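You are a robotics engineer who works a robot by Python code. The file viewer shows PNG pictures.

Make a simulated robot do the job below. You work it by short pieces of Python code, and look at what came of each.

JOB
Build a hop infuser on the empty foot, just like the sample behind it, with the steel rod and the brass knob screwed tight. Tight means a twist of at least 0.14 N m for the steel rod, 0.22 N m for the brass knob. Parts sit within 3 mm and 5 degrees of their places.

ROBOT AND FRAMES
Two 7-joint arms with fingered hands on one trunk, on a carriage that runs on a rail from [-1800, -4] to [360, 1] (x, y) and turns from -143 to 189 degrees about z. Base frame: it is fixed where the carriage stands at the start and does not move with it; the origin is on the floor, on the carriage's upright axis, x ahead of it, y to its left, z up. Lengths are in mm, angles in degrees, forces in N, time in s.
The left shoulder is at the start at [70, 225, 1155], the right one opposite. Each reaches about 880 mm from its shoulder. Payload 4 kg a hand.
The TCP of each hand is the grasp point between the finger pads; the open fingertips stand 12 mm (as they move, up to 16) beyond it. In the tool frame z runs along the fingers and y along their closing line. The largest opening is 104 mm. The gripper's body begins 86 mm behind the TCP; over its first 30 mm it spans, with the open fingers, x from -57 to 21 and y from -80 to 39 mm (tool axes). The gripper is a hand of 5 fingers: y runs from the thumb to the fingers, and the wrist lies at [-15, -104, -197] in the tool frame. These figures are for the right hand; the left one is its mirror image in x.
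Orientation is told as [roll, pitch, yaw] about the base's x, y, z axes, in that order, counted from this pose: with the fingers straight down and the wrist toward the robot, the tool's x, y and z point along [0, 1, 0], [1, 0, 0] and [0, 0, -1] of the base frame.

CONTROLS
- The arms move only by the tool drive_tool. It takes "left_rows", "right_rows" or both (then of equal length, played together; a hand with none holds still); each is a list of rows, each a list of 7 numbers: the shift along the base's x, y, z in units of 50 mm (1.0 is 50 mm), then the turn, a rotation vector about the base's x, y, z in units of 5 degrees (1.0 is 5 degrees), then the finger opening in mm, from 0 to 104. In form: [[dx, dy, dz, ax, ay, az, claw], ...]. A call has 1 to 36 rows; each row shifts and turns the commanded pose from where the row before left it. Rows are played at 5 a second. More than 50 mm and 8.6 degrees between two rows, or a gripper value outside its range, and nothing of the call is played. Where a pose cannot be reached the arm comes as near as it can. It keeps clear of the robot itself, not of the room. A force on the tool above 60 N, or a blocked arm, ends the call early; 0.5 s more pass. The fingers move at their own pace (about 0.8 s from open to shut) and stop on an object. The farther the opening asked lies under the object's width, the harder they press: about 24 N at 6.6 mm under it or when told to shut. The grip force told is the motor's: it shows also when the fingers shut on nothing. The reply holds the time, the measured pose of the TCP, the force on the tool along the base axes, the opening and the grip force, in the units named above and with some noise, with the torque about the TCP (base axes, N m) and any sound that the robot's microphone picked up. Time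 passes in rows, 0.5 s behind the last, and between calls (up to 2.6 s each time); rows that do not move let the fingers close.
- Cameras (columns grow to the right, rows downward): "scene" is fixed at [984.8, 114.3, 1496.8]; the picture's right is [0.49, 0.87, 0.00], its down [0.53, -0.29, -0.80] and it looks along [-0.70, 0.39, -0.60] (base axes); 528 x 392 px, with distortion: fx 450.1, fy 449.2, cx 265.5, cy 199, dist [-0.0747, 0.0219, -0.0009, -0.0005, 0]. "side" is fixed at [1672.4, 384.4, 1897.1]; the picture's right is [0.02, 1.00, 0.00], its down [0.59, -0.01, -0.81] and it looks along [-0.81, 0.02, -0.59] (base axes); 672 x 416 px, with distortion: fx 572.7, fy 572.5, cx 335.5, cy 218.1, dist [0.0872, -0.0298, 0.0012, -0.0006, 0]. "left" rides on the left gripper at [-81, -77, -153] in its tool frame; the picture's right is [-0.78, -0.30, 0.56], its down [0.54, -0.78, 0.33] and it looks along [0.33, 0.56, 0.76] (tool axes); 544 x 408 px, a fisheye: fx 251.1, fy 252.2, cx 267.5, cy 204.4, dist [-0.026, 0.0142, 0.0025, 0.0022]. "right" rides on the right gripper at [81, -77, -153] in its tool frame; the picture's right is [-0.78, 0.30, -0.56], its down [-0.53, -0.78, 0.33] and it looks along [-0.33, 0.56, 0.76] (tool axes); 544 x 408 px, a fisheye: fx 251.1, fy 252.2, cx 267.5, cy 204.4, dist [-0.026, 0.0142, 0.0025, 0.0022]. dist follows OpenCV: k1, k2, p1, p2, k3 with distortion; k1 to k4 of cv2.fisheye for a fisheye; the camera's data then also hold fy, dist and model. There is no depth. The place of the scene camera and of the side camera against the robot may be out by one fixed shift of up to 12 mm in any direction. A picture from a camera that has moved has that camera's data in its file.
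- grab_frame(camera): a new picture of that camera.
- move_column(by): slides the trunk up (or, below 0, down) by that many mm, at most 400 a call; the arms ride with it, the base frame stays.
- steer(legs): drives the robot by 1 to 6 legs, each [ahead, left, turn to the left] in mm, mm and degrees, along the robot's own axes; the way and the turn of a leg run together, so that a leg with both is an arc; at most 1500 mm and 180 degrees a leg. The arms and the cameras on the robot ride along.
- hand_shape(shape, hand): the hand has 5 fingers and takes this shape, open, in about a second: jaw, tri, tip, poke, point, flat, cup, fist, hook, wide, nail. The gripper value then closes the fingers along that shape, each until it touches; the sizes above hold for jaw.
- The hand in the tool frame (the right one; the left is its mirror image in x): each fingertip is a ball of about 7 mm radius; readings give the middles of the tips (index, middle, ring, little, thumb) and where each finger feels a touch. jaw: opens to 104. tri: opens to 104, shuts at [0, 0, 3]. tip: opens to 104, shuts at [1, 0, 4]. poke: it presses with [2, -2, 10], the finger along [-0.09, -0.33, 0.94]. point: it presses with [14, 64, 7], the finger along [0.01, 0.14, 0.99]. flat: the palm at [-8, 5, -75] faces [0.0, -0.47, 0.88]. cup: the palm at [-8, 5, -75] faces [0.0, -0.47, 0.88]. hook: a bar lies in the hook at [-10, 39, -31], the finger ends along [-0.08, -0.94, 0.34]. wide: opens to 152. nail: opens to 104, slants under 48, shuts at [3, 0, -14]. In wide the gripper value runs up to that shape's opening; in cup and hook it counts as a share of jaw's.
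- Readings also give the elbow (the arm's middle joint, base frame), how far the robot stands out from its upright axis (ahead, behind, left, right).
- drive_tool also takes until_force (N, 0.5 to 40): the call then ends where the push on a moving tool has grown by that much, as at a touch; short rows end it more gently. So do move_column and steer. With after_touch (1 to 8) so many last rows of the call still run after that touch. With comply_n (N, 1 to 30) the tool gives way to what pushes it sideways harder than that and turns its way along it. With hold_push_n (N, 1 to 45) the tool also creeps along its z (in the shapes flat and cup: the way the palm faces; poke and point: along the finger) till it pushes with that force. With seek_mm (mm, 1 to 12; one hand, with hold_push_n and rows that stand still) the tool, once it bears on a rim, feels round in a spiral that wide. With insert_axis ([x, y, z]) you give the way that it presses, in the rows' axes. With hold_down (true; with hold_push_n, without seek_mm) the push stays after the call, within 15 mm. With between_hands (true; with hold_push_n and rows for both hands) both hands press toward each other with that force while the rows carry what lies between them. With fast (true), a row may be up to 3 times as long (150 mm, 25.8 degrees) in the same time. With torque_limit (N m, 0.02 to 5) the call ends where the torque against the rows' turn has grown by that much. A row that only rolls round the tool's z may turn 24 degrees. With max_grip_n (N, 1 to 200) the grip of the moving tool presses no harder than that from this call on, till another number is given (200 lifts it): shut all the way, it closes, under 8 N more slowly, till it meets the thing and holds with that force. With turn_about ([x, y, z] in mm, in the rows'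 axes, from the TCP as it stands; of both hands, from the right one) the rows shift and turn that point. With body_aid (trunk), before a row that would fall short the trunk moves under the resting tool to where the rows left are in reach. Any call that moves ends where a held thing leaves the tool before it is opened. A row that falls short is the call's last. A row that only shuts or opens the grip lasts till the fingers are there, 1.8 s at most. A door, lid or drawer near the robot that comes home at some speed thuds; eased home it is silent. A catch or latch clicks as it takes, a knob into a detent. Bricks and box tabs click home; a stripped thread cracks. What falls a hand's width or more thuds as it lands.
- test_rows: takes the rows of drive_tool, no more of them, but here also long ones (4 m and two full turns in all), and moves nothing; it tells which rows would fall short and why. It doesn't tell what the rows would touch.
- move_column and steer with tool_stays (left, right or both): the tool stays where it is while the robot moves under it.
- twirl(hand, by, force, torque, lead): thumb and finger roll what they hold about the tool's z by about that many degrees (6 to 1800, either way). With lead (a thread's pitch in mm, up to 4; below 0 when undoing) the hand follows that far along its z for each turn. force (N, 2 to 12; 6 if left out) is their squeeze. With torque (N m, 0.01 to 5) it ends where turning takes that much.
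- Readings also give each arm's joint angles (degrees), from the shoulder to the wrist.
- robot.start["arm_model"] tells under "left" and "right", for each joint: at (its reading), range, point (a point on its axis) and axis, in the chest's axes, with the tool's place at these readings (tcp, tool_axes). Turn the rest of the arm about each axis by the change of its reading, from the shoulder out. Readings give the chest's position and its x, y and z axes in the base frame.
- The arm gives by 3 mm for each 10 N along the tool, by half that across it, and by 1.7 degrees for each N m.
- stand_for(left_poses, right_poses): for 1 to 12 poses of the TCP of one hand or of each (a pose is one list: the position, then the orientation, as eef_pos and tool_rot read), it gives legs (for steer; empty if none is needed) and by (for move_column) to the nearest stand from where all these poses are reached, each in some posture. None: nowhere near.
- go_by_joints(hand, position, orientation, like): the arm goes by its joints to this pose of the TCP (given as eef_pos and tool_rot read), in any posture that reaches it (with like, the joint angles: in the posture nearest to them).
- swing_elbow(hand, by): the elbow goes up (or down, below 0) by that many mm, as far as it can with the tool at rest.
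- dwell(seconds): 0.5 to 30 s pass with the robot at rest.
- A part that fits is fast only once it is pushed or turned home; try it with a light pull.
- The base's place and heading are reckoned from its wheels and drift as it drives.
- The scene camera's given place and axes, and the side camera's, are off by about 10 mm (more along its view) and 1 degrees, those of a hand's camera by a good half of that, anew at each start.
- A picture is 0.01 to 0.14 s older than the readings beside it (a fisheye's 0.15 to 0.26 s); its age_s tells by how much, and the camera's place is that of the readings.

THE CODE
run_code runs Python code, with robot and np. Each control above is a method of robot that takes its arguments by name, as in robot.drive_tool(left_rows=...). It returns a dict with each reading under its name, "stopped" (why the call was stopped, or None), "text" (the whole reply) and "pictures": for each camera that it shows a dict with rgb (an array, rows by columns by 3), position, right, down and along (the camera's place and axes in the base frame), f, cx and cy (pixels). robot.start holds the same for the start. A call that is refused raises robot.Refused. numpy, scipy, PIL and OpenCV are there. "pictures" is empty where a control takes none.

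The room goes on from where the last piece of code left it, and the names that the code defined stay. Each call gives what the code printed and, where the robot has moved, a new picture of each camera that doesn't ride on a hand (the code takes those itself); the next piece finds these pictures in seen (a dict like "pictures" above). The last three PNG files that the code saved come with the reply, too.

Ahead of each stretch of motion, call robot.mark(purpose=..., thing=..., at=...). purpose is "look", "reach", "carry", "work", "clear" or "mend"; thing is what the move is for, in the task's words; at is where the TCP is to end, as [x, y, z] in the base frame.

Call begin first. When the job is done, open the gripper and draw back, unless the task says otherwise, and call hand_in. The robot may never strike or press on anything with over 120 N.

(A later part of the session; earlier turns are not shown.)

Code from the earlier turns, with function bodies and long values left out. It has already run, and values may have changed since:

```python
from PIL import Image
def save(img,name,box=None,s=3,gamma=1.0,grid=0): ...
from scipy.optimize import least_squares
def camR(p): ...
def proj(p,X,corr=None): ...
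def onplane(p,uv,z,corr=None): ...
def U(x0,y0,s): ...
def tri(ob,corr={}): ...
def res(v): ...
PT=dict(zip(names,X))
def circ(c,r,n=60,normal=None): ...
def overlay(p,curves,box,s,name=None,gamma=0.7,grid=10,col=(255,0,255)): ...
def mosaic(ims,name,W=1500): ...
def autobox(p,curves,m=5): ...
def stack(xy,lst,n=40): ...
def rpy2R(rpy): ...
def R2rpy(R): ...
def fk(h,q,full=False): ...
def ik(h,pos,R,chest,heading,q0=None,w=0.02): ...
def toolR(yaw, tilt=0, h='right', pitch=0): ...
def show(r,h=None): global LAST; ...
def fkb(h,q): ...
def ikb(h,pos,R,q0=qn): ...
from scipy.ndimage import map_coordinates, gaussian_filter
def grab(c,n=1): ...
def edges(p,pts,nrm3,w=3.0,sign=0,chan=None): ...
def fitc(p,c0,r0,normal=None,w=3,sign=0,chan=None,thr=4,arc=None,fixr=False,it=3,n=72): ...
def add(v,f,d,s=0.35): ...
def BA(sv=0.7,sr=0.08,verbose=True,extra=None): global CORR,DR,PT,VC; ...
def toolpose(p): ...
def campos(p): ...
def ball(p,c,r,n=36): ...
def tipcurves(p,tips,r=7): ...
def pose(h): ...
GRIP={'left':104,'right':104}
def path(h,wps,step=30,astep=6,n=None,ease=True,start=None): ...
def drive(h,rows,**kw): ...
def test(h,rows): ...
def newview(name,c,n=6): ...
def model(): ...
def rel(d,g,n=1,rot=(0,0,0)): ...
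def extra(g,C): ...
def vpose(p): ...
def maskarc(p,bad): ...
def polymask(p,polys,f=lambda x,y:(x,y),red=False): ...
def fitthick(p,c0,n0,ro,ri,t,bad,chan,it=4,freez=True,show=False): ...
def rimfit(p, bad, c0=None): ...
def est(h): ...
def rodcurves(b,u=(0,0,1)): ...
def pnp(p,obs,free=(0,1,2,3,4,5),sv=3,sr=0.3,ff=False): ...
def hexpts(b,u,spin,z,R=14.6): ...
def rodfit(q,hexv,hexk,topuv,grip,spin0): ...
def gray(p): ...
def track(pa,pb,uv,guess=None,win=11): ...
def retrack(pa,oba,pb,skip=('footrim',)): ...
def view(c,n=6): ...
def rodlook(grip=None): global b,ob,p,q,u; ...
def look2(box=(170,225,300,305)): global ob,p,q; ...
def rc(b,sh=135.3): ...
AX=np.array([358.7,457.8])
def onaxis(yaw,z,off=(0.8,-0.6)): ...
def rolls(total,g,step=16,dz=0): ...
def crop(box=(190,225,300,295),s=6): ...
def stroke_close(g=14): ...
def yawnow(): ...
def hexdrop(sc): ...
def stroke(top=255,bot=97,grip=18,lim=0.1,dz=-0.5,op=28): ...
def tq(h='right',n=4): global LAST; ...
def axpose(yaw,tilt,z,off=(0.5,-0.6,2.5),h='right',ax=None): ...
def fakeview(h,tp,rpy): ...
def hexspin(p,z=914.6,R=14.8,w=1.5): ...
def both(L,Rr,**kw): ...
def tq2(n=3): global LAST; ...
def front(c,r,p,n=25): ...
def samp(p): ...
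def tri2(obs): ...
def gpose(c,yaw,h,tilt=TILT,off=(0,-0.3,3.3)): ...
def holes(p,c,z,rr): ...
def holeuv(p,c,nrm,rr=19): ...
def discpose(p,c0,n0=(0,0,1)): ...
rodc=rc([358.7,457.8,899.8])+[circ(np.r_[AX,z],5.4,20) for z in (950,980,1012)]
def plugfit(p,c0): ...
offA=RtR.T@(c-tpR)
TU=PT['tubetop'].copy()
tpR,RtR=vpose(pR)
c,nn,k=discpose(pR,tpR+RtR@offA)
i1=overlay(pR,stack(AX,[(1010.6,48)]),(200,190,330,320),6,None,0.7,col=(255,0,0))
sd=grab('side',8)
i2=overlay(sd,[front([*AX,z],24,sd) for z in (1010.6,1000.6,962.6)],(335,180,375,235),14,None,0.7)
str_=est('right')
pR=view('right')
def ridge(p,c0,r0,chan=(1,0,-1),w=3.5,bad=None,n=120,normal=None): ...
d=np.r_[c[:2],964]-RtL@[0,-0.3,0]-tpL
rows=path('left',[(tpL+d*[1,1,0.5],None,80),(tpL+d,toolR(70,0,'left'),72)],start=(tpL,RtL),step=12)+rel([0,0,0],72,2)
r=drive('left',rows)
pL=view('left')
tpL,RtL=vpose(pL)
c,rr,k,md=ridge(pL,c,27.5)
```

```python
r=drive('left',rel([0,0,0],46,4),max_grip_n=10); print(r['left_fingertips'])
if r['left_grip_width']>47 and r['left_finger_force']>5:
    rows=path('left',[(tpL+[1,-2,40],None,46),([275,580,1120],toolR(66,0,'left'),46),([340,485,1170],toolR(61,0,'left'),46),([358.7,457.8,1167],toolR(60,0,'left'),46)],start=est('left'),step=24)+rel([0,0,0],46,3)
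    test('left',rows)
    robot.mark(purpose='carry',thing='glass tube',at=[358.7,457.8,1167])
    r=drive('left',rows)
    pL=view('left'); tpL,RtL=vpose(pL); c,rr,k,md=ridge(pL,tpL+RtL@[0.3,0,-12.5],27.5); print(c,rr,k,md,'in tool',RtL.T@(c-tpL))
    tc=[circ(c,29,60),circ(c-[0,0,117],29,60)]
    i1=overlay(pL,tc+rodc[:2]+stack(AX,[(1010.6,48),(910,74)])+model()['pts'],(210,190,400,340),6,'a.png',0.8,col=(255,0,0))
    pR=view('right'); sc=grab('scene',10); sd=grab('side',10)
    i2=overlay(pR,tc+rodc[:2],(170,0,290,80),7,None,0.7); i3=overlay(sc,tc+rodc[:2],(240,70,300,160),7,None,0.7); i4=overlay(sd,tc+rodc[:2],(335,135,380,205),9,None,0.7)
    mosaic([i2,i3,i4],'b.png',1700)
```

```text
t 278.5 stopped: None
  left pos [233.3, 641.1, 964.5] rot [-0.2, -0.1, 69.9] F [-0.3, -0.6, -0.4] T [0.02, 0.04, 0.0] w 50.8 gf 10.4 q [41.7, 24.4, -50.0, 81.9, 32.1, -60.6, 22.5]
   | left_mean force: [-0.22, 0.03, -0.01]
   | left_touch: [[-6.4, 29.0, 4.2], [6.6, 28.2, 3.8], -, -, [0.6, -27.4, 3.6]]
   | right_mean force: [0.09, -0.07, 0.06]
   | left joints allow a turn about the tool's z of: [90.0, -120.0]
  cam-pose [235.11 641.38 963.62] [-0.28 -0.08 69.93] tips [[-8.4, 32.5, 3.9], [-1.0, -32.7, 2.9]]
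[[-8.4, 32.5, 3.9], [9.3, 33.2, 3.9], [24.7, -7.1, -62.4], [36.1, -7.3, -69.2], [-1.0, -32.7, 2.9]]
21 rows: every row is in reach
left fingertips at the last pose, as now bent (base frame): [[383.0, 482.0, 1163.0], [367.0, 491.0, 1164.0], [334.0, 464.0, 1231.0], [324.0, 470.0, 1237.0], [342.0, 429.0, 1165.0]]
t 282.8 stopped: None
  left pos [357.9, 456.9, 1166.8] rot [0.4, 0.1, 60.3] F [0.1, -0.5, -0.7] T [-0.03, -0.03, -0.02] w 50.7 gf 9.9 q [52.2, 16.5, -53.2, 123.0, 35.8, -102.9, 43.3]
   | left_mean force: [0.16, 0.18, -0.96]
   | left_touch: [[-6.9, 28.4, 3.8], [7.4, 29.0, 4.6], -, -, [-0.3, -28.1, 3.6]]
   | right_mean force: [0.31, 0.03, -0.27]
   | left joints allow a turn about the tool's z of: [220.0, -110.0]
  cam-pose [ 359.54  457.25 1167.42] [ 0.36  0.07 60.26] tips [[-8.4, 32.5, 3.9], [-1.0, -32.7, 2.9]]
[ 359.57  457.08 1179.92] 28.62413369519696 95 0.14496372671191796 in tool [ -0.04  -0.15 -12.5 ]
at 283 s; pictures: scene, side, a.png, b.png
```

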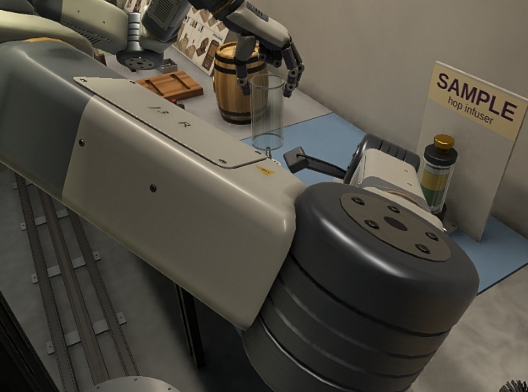

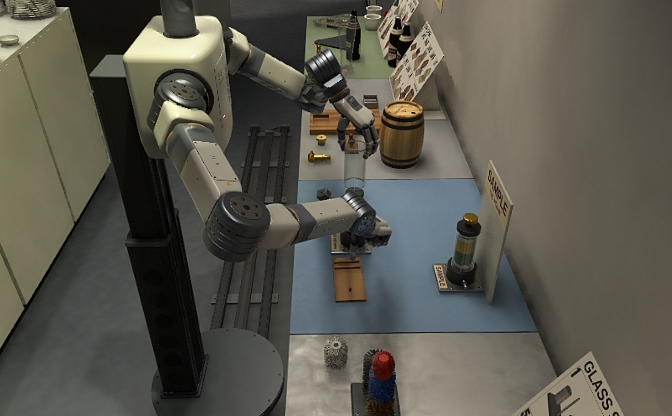

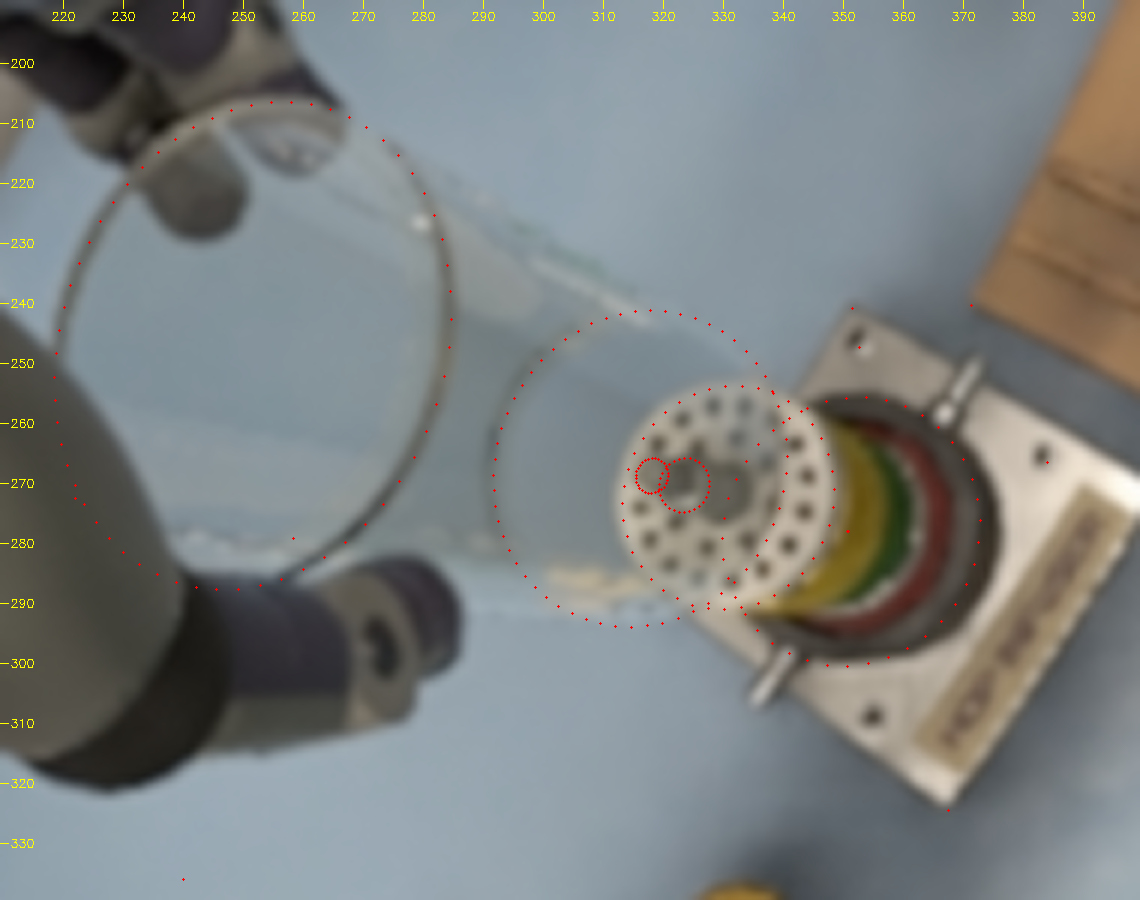

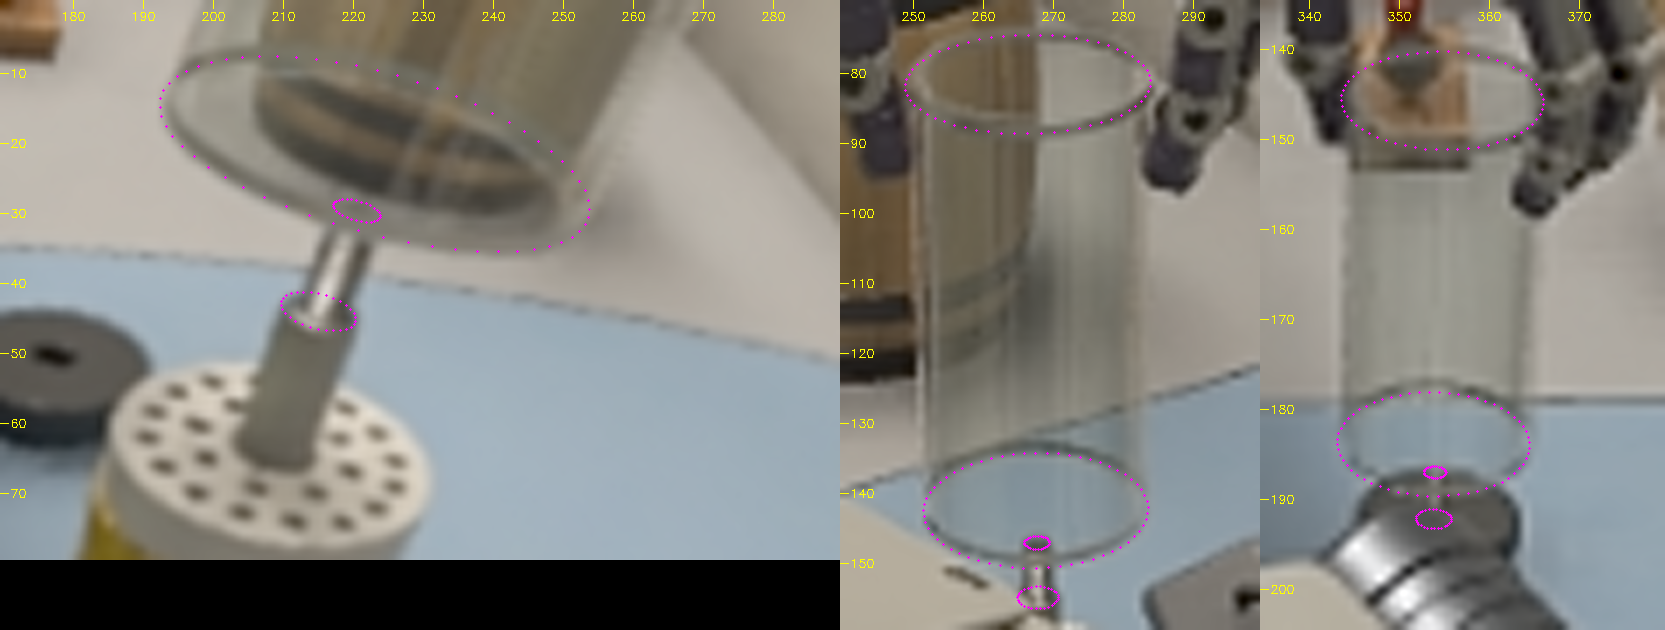

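```python
print(GRIP)
print(pose('left'), pose('right'))
```

```text
{'left': 46.0, 'right': 62.0}
(array([ 359.54,  457.25, 1167.42]), array([[-0.87,  0.5 , -0.01],
       [ 0.5 ,  0.87,  0.  ],
       [ 0.01, -0.  , -1.  ]])) (array([544.79, 470.63, 990.19]), array([[-0.63, -0.76, -0.12],
       [-0.75,  0.65, -0.13],
       [ 0.18,  0.01, -0.98]]))
at 283 s; pictures: none, as the robot has not moved
```

```python
pr=view('right',6); pl=view('left',6)
cur=stack(AX,[(910,75),(910,59.7),(1010.6,48),(1052,7),(1063,58)])
a=overlay(pr,cur,(100,0,400,260),3,None)
Image.fromarray(a).save('a.png')
b=overlay(pl,stack(AX,[(1010.6,48),(1052,7),(1063,58),(1179.5,58),(910,75)]),(100,40,500,400),2,None)
Image.fromarray(b).save('b.png')
print(est('left'))
```

```text
(array([ 358.72,  457.08, 1167.11]), array([[-0.87,  0.5 , -0.01],
       [ 0.5 ,  0.87,  0.  ],
       [ 0.01, -0.  , -1.  ]]))
at 283 s; pictures: a.png, b.png
```

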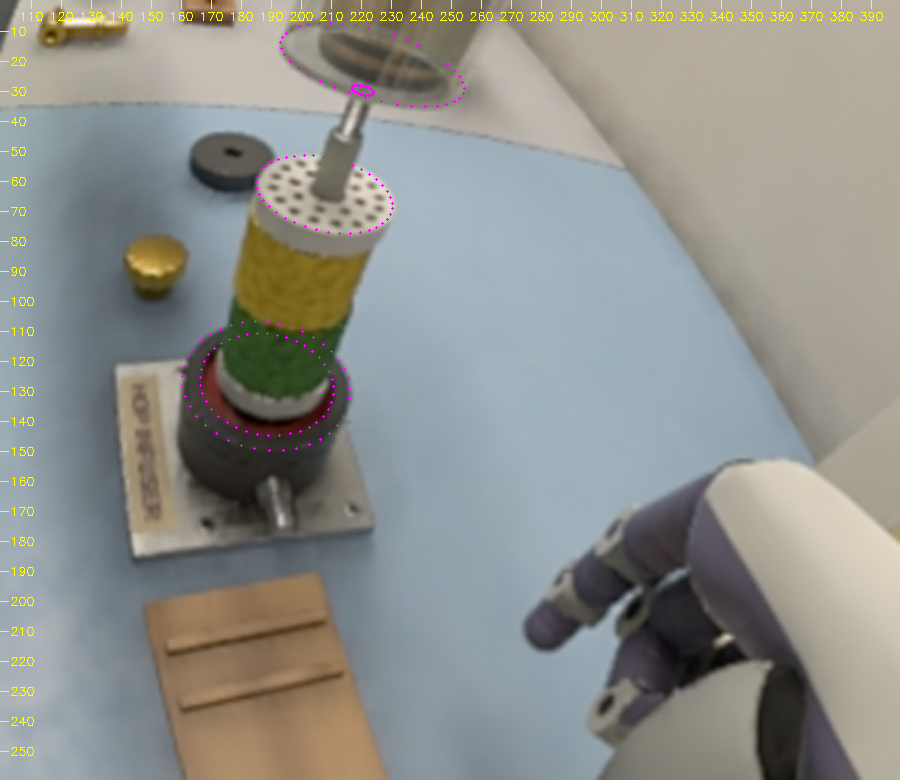

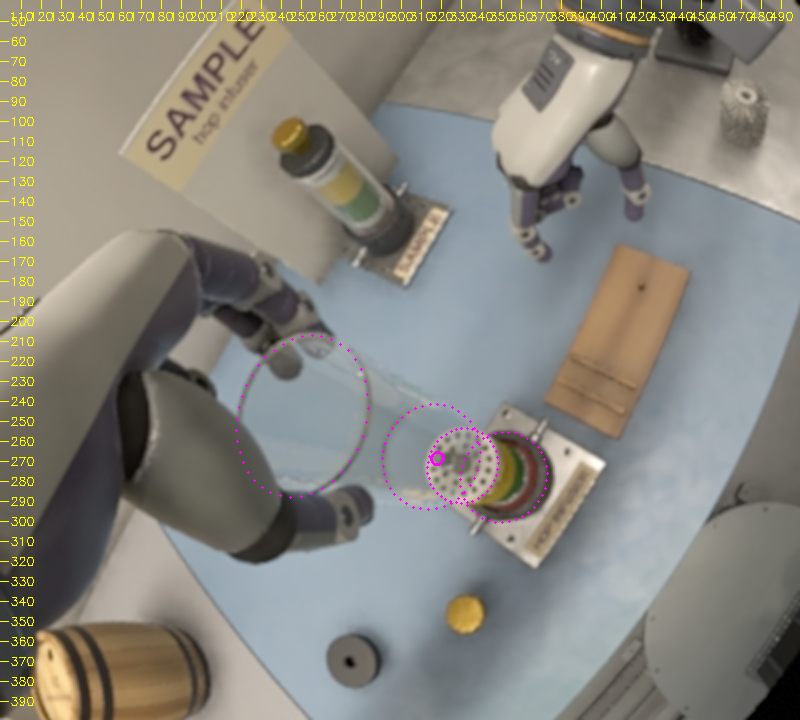

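```python
robot.mark(purpose='carry',thing='glass tube',at=[358.7,457.6,1009])
rows=rel((0,0.3,-47),46,10)+rel((0,0,0),46,2)
drive('left',rows,until_force=2.5)
pr=view('right',6); pl=view('left',6)
e,R=est('left'); print(e)
zb=e[2]-104.5
cur=stack(AX,[(910,75),(1010.6,48),(zb,58)])
a=overlay(pr,cur,(150,0,290,160),6,None)
b=save(pr['f32'],None,(150,0,290,160),6,0.7,10)
Image.fromarray(np.hstack([a,b])).save('a.png')
b=overlay(pl,stack(AX,[(1010.6,48),(zb,58),(zb+117,58)]),(200,190,400,330),5,None)
Image.fromarray(b).save('b.png')
```

```text
t 285.4 stopped: None
  left pos [359.1, 459.0, 1120.7] rot [0.4, 0.1, 60.3] F [0.1, -0.7, 0.0] T [0.01, -0.01, 0.02] w 50.7 gf 9.7 q [47.2, 18.7, -56.5, 121.6, 30.8, -96.5, 42.3]
   | left_mean force: [0.28, -0.11, -1.12]
   | left_touch: [[-7.1, 29.1, 3.3], [7.3, 28.9, 3.7], -, -, [-1.8, -28.5, 3.1]]
   | right_mean force: [-0.25, -0.15, 0.17]
   | left joints allow a turn about the tool's z of: [220.0, -30.0]
  cam-pose [ 359.34  459.19 1118.95] [ 0.2   0.18 60.28] tips [[-8.4, 32.5, 3.9], [-1.3, -33.4, 2.2]]
[ 359.22  459.09 1119.82]
at 285 s; pictures: scene, side, a.png, b.png
```

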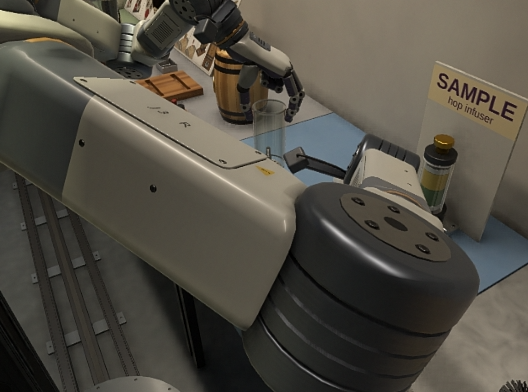

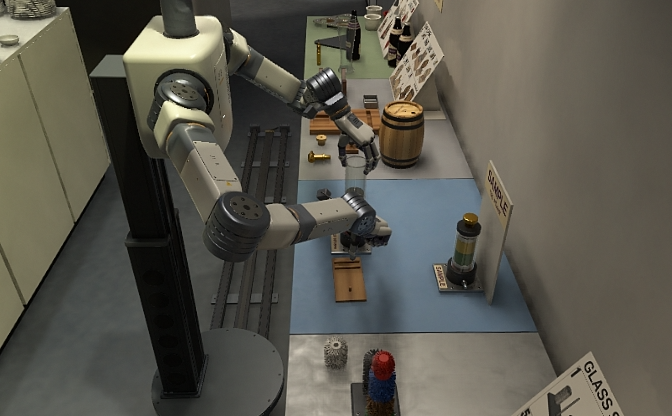

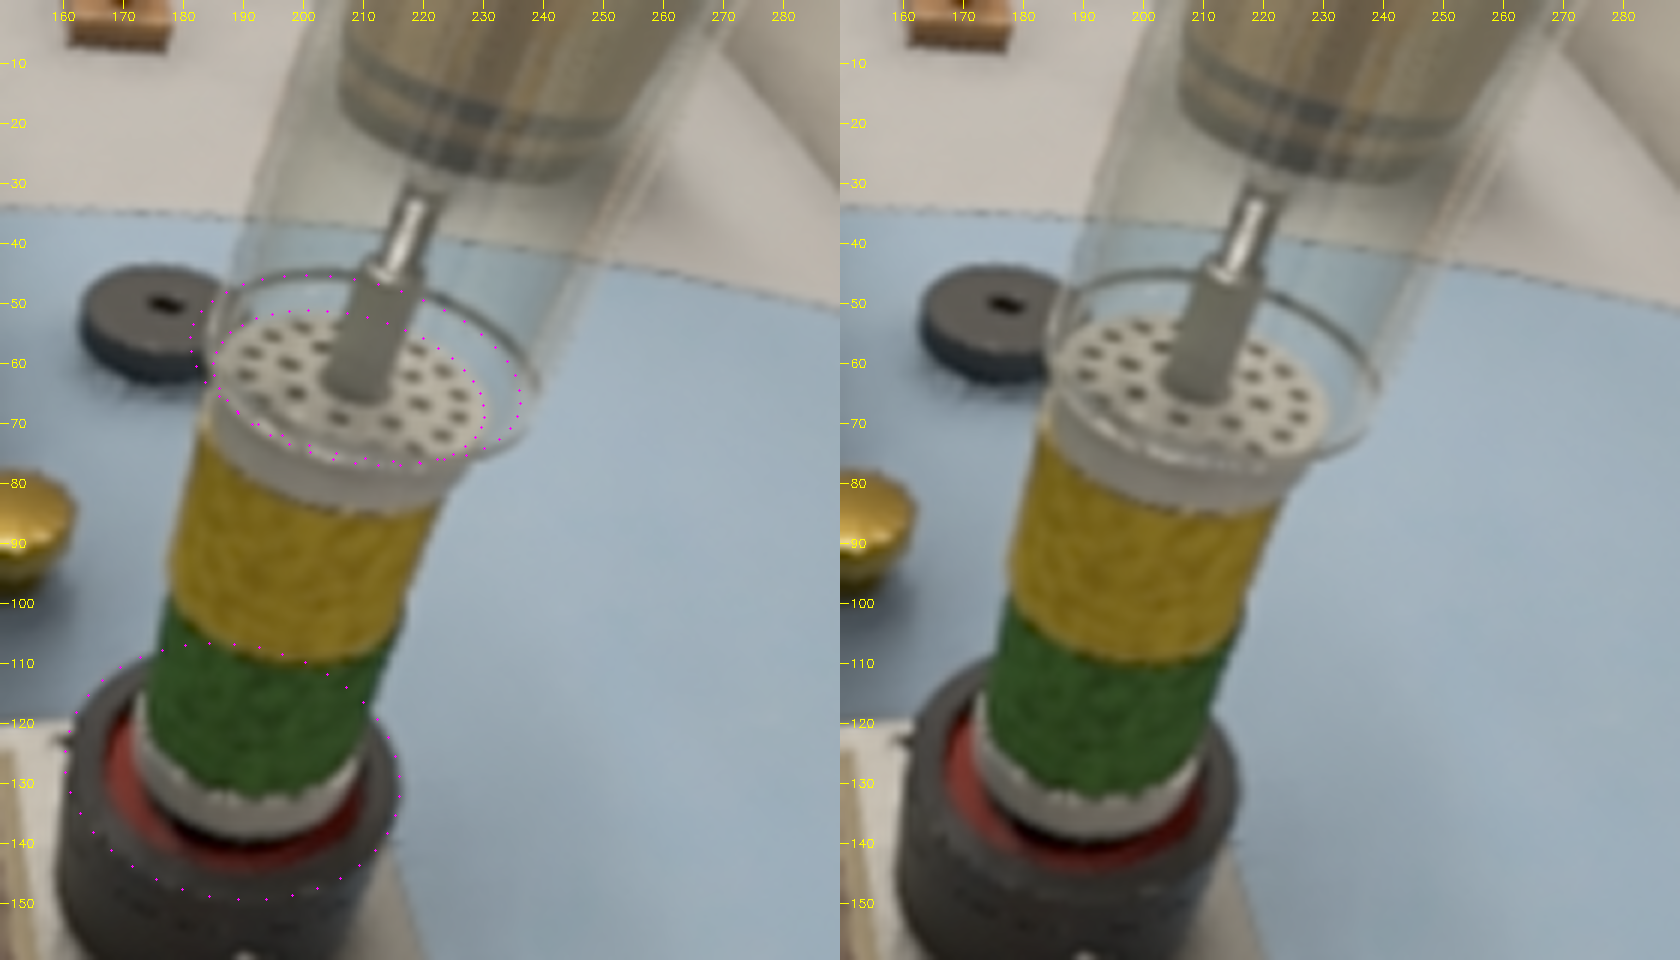

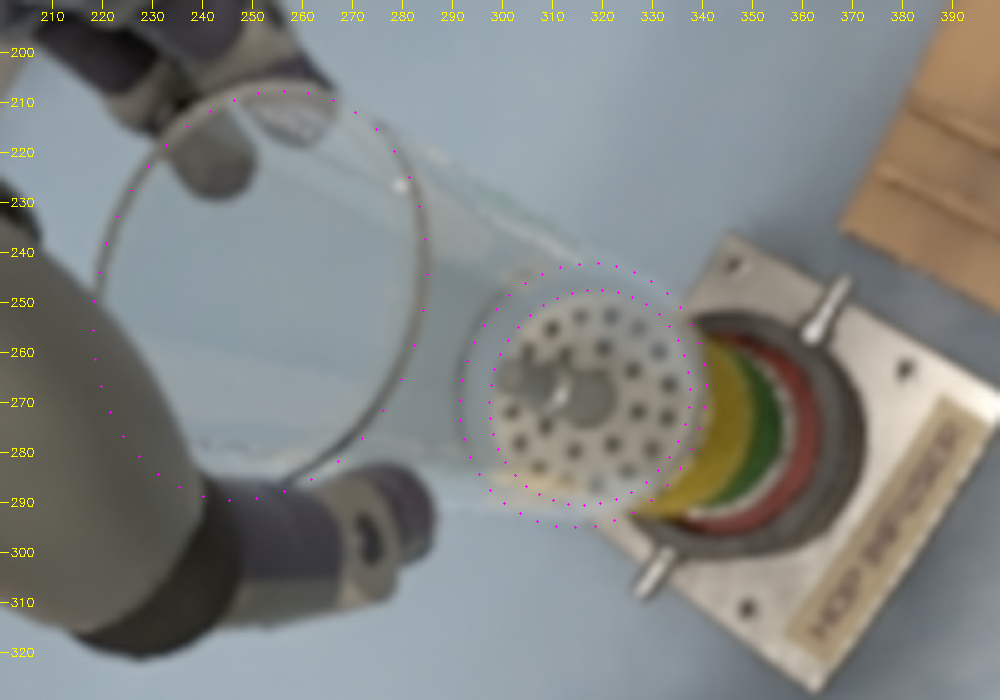

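```python
ims=[]
for dx,dy,dz in [(0,2.5,1)]:
    c=np.array(AX)[:2]+[dx,dy]
    a=overlay(pr,stack(c,[(zb+dz,58),(zb+dz,52)],60),(170,30,250,95),11,None)
    ims.append(a)
    b=overlay(pl,stack(c,[(zb+dz,58),(zb+dz,52)],60),(280,232,360,297),11,None,gamma=1.3)
    ims.append(b)
Image.fromarray(np.hstack(ims)).save('a.png')
f=pl['f32'][232:305,280:360]; g=(f-f.mean((0,1)))*2.5+128
Image.fromarray(save(np.clip(g,0,255),None,None,12)).save('b.png')
print(ridge(pl,[AX[0],AX[1]+2,zb+117],27.5))
print(vpose(pl)[0], est('left')[0])
```

```text
(array([ 359.68,  458.37, 1132.32]), np.float64(28.27306006949479), np.int64(97), np.float64(0.16020551920101098))
[ 359.34  459.19 1118.95] [ 359.22  459.09 1119.82]
at 285 s; pictures: a.png, b.png
```

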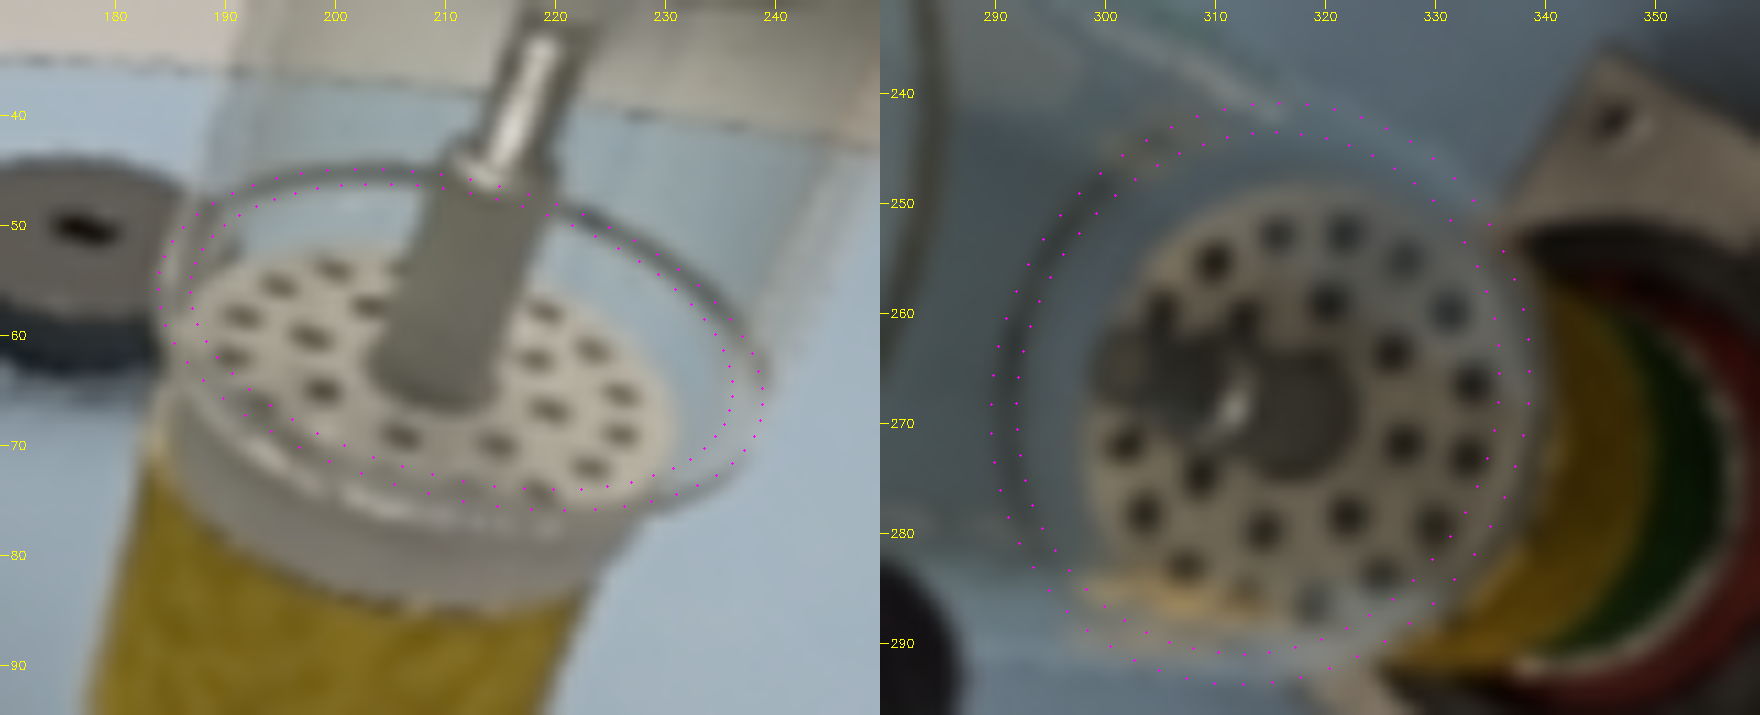

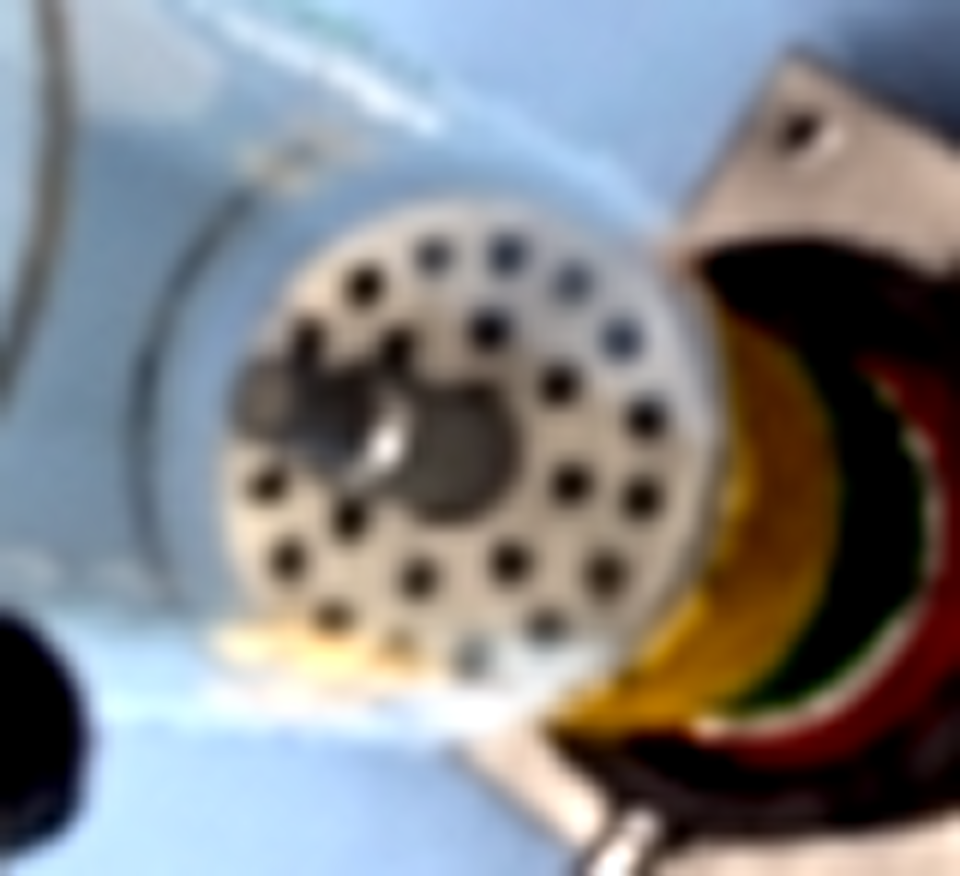

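```python
rows=rel((-0.6,-2.3,-1.5),46,1)+rel((0,0,-3),46,2)+rel((0,0,-96),46,20)+rel((0,0,0),46,2)
drive('left',rows,until_force=2.5)
pr=view('right',6); pl=view('left',6)
e,R=est('left'); print(e)
zb=e[2]-104.5
cur=stack(AX,[(910,75),(910,59.7),(1010.6,48),(zb,58),(zb+117,58)])
a=overlay(pr,cur,(150,20,270,170),7,None)
b=save(pr['f32'],None,(150,20,270,170),7,0.7,10)
Image.fromarray(np.hstack([a,b])).save('a.png')
b=overlay(pl,stack(AX,[(1010.6,48),(zb,58),(zb+117,58)]),(200,190,400,330),5,None)
Image.fromarray(b).save('b.png')
```

```text
t 290.6 stopped: None
  left pos [357.0, 456.4, 1019.7] rot [0.3, 0.2, 60.2] F [0.3, 0.8, -2.4] T [0.05, -0.02, -0.01] w 50.5 gf 10.0 q [37.9, 22.7, -63.2, 116.5, 21.1, -82.2, 42.0]
   | left_mean force: [-0.03, 0.33, -0.84]
   | left_touch: [[-8.1, 28.6, 4.1], [5.8, 29.2, 3.7], -, -, [0.3, -28.6, 2.9]]
   | right_mean force: [-0.09, -0.27, -0.22]
   | left joints allow a turn about the tool's z of: [220.0, -50.0]
  cam-pose [ 358.12  456.65 1019.26] [ 0.27  0.17 60.37] tips [[-8.4, 32.5, 3.9], [0.0, -32.6, 3.6]]
[ 357.56  456.52 1019.48]
at 291 s; pictures: scene, side, a.png, b.png
```

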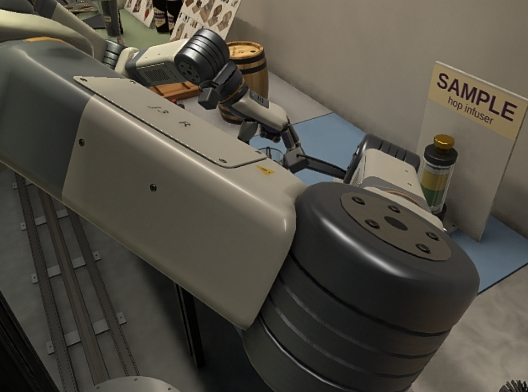

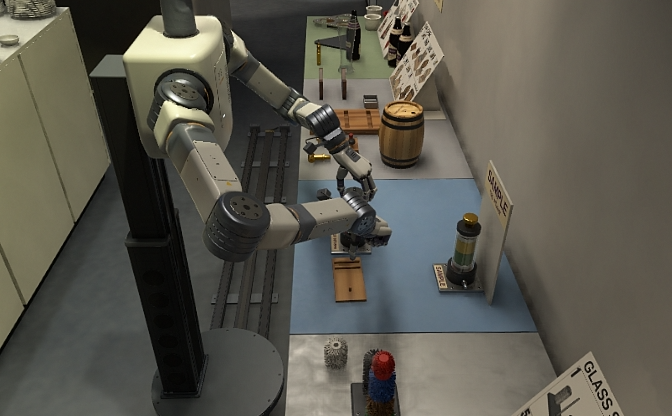

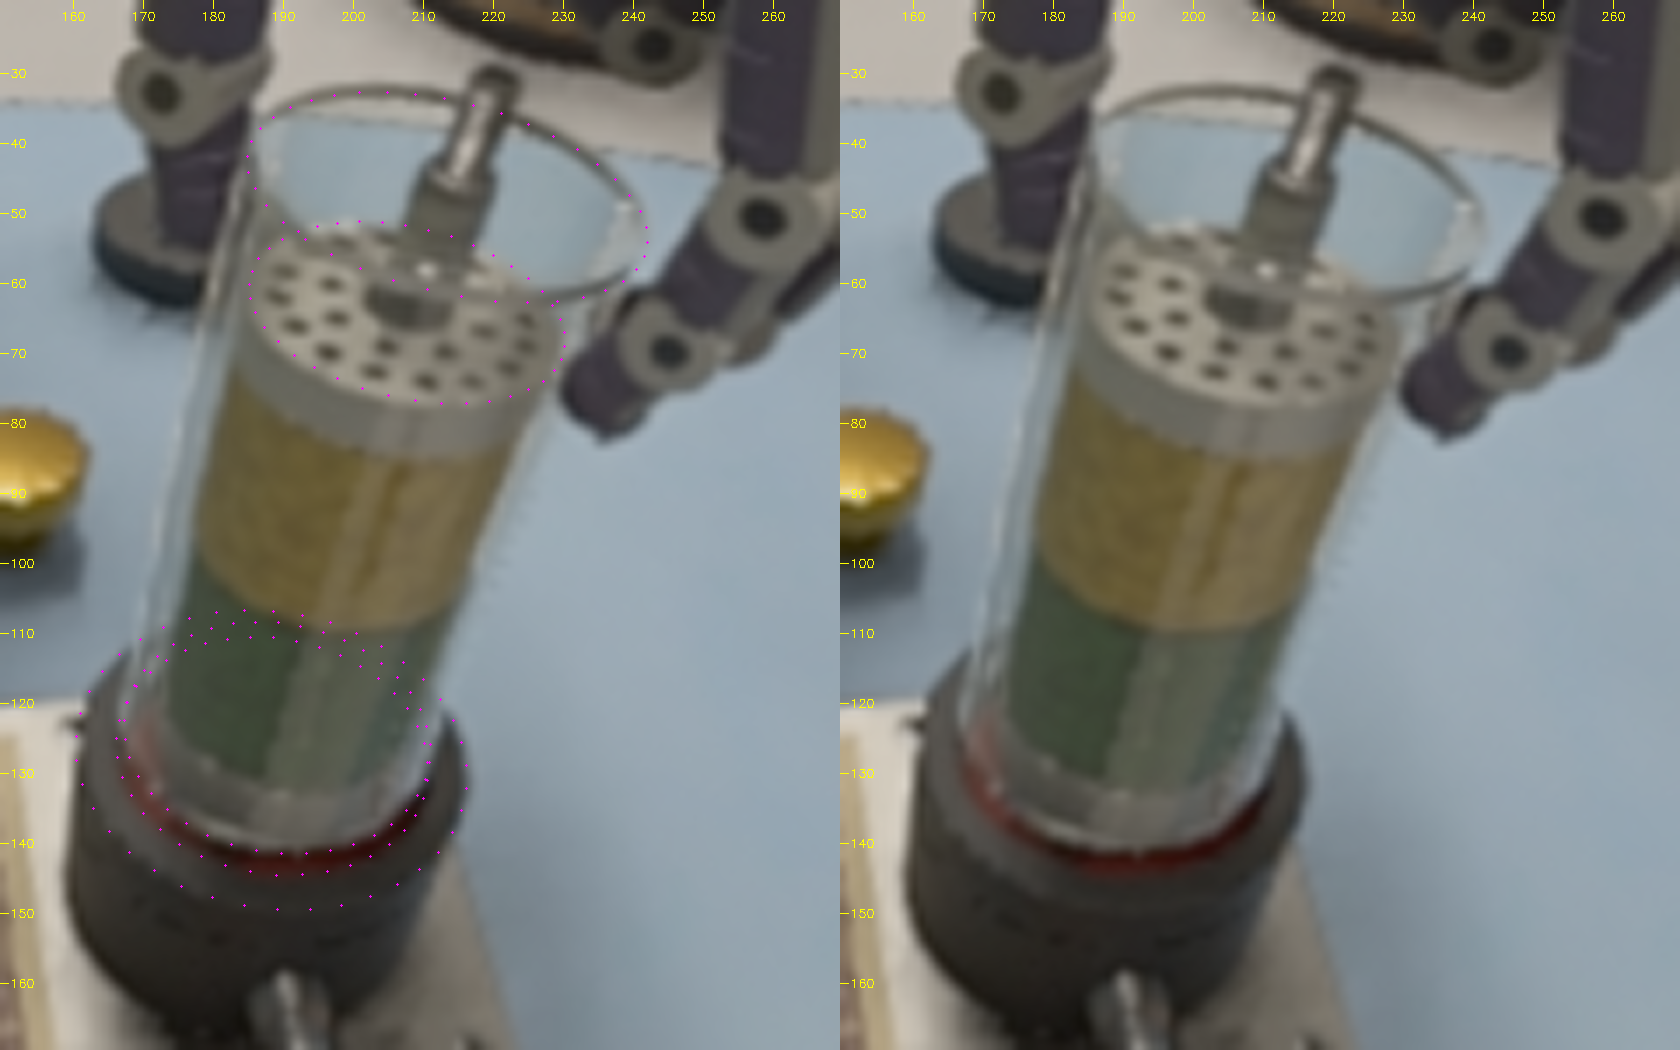

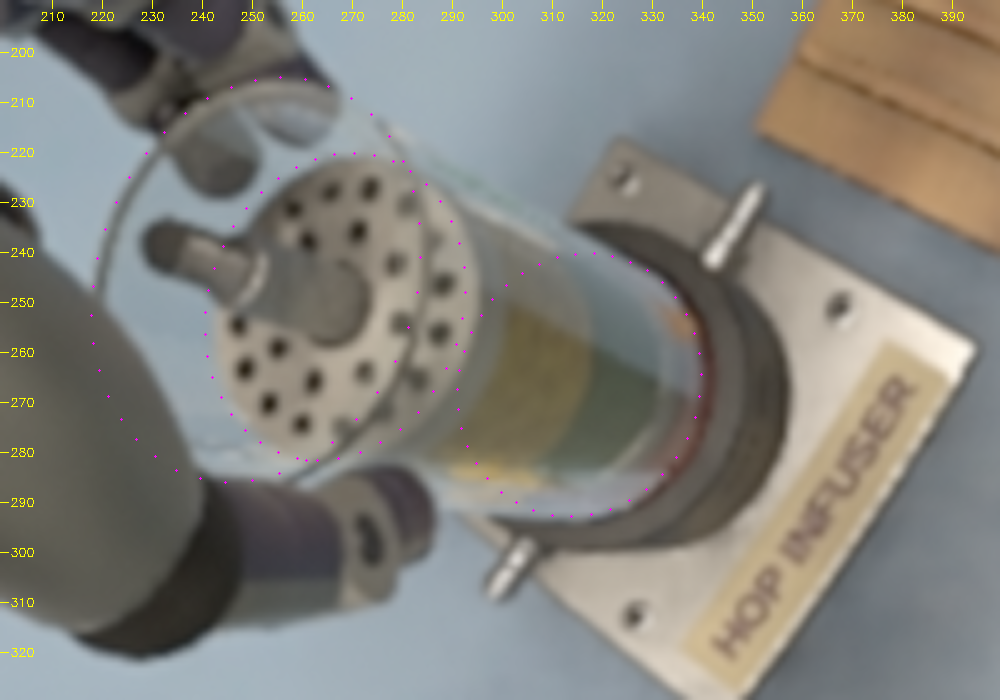

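```python
rows=rel((0.4,0.3,-3),46,1)+rel((0,0,-12),46,8)
r=drive('left',rows,until_force=3)
r=robot.dwell(seconds=0.6); show(r,'left')
pr=view('right',6); pl=view('left',6)
e,R=est('left'); print(e)
zb=e[2]-104.5
cur=stack(AX,[(910,75),(910,59.7),(1010.6,48),(zb,58),(zb+117,58)])
a=overlay(pr,cur,(150,20,270,170),7,None)
b=save(pr['f32'],None,(150,20,270,170),7,0.7,10)
Image.fromarray(np.hstack([a,b])).save('a.png')
b=overlay(pl,stack(AX,[(1010.6,48),(zb,58),(zb+117,58)]),(200,190,400,330),5,None)
Image.fromarray(b).save('b.png')
```

```text
t 293.0 stopped: stopped in row 9 (left hand): the force on the tool changed by as much as was asked; the commanded pose now lies on the row's line, as far along as the tool got
  left pos [358.4, 456.0, 1008.9] rot [0.4, 0.3, 60.4] F [0.3, 1.3, 1.1] T [0.04, 0.0, 0.0] w 50.8 gf 10.0 q [37.0, 22.6, -63.7, 115.3, 20.1, -80.7, 41.9]
   | left_touch: [[-7.2, 29.6, 3.9], [6.5, 27.1, 4.2], -, -, [-1.0, -28.5, 2.9]]
   | left joints allow a turn about the tool's z of: [220.0, -60.0]
   | stopped in row 9 (left hand): the force on the tool changed by as much as was asked; the commanded pose now lies on the row's line, as far along as the tool got
  cam-pose [ 358.95  456.74 1008.93] [ 0.27  0.12 60.23] tips [[-8.4, 32.5, 3.9], [-0.4, -32.2, 2.9]]
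t 293.6 stopped: None
  left pos [358.5, 456.1, 1009.1] rot [0.3, 0.1, 60.3] F [-0.2, 0.4, 0.7] T [0.07, 0.0, -0.01] w 50.5 gf 9.8 q [37.0, 22.6, -63.7, 115.3, 20.0, -80.6, 41.9]
   | left_mean force: [-0.55, 0.72, 1.0]
   | left_touch: [[-7.4, 28.7, 3.7], [7.8, 28.2, 3.8], -, -, [-0.6, -28.7, 2.7]]
   | right_mean force: [0.25, -0.14, 0.17]
[ 358.79  456.47 1009.12]
at 294 s; pictures: scene, side, a.png, b.png
```

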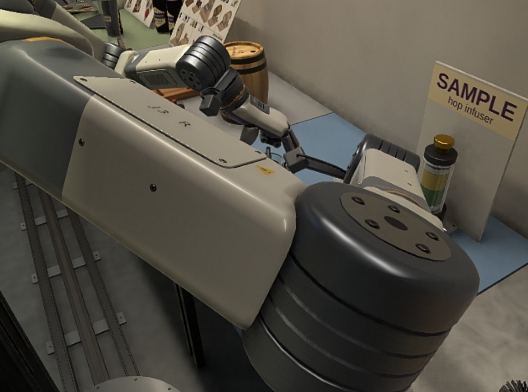

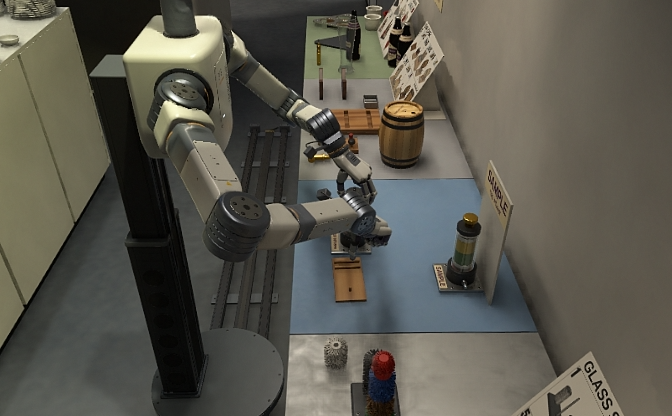

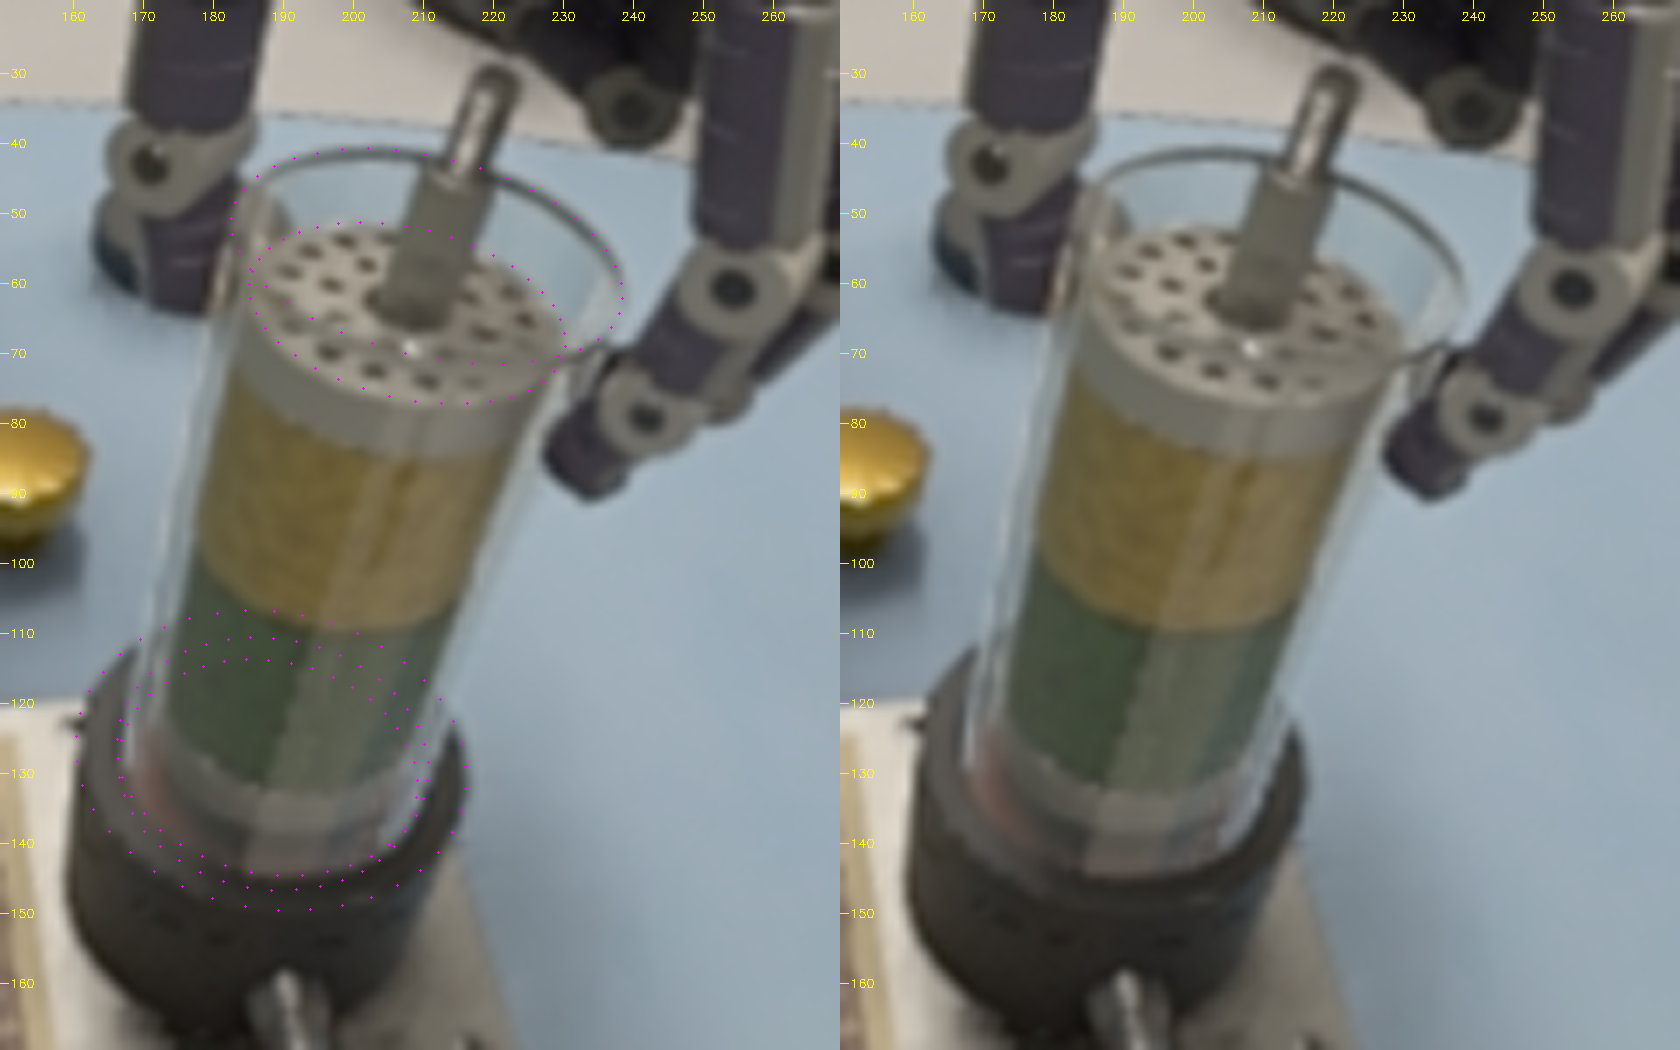

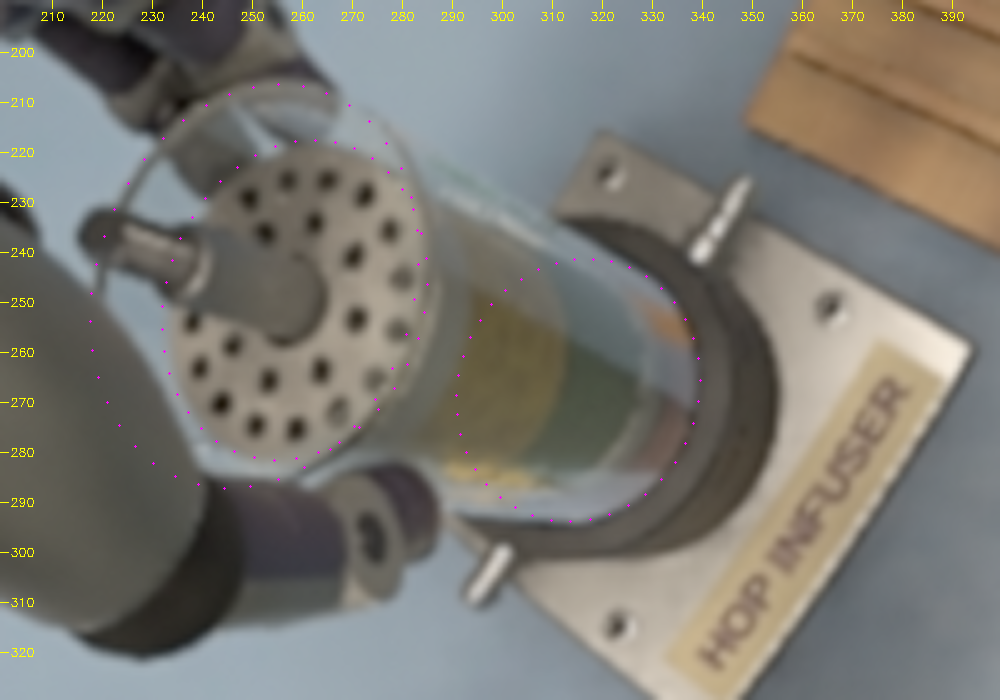

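```python
print(PT)
capc=np.array(PT['cap'])[:2]
a=overlay(pl,stack(capc,[(878.9,58),(878.9,13),(863,58)]),(140,330,300,408),6,'a.png')
Rc=toolR(60,0,'left')
e,R=est('left')
rows=rel((0,0,0),76,2)+path('left',[((e[0],e[1],1060),None,80),((e[0]-40,e[1]+3,1085),None,80),((capc[0]+70,capc[1]-3,1040),Rc,80),((capc[0],capc[1],935),Rc,80)],step=35,start=(e,R))
for r_ in rows[2:]:
    pass
test('left',rows+rel((0,0,-60),80,3))
print(len(rows))
ps=view('scene',6)
save(ps['f32'],'b.png',(410,125,475,200),12,0.7,10)
```

```text
{'yellow': array([257.42, 330.16, 896.53]), 'knob': array([238.59, 417.22, 885.23]), 'rodtop': array([ 428.92,  356.22, 1011.83]), 'hextop': array([428.92, 356.2 , 874.59]), 'stud': array([358.6 , 457.67, 911.26]), 'footrim': array([358.59, 457.68, 909.86]), 'pl1': array([304.87, 393.27, 867.73]), 'pl2': array([413.32, 393.7 , 867.9 ]), 'pl3': array([412.37, 507.27, 867.84]), 'sc2': array([403.63, 427.49, 870.72]), 'sc3': array([403.27, 497.69, 870.06]), 'b1': array([435.47, 395.27, 865.52]), 'b2': array([431.66, 474.66, 865.79]), 'b3': array([604.67, 402.66, 865.55]), 'b4': array([601.36, 481.97, 865.98]), 'ring': array([535.58, 383.7 , 868.08]), 'sieveA': array([655.58, 516.6 , 868.55]), 'green': array([580.42, 606.84, 896.54]), 'cap': array([116.87, 473.86, 878.82]), 'sieveB': array([106.27, 591.59, 868.55]), 'tubetop': array([235.2 , 641.14, 976.34]), 'tubebot': array([235.18, 641.21, 860.27]), 'sknob': array([ 517.23,  738.57, 1064.19]), 'spl2': array([573.83, 673.46, 868.01]), 'spl1': array([464.72, 672.83, 867.45])}
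19 rows: every row is in reach
left fingertips at the last pose, as now bent (base frame): [[141.0, 497.0, 870.0], [125.0, 506.0, 870.0], [93.0, 482.0, 941.0], [82.0, 488.0, 946.0], [101.0, 444.0, 872.0]]
16
at 294 s; pictures: scene, side, a.png, b.png
```

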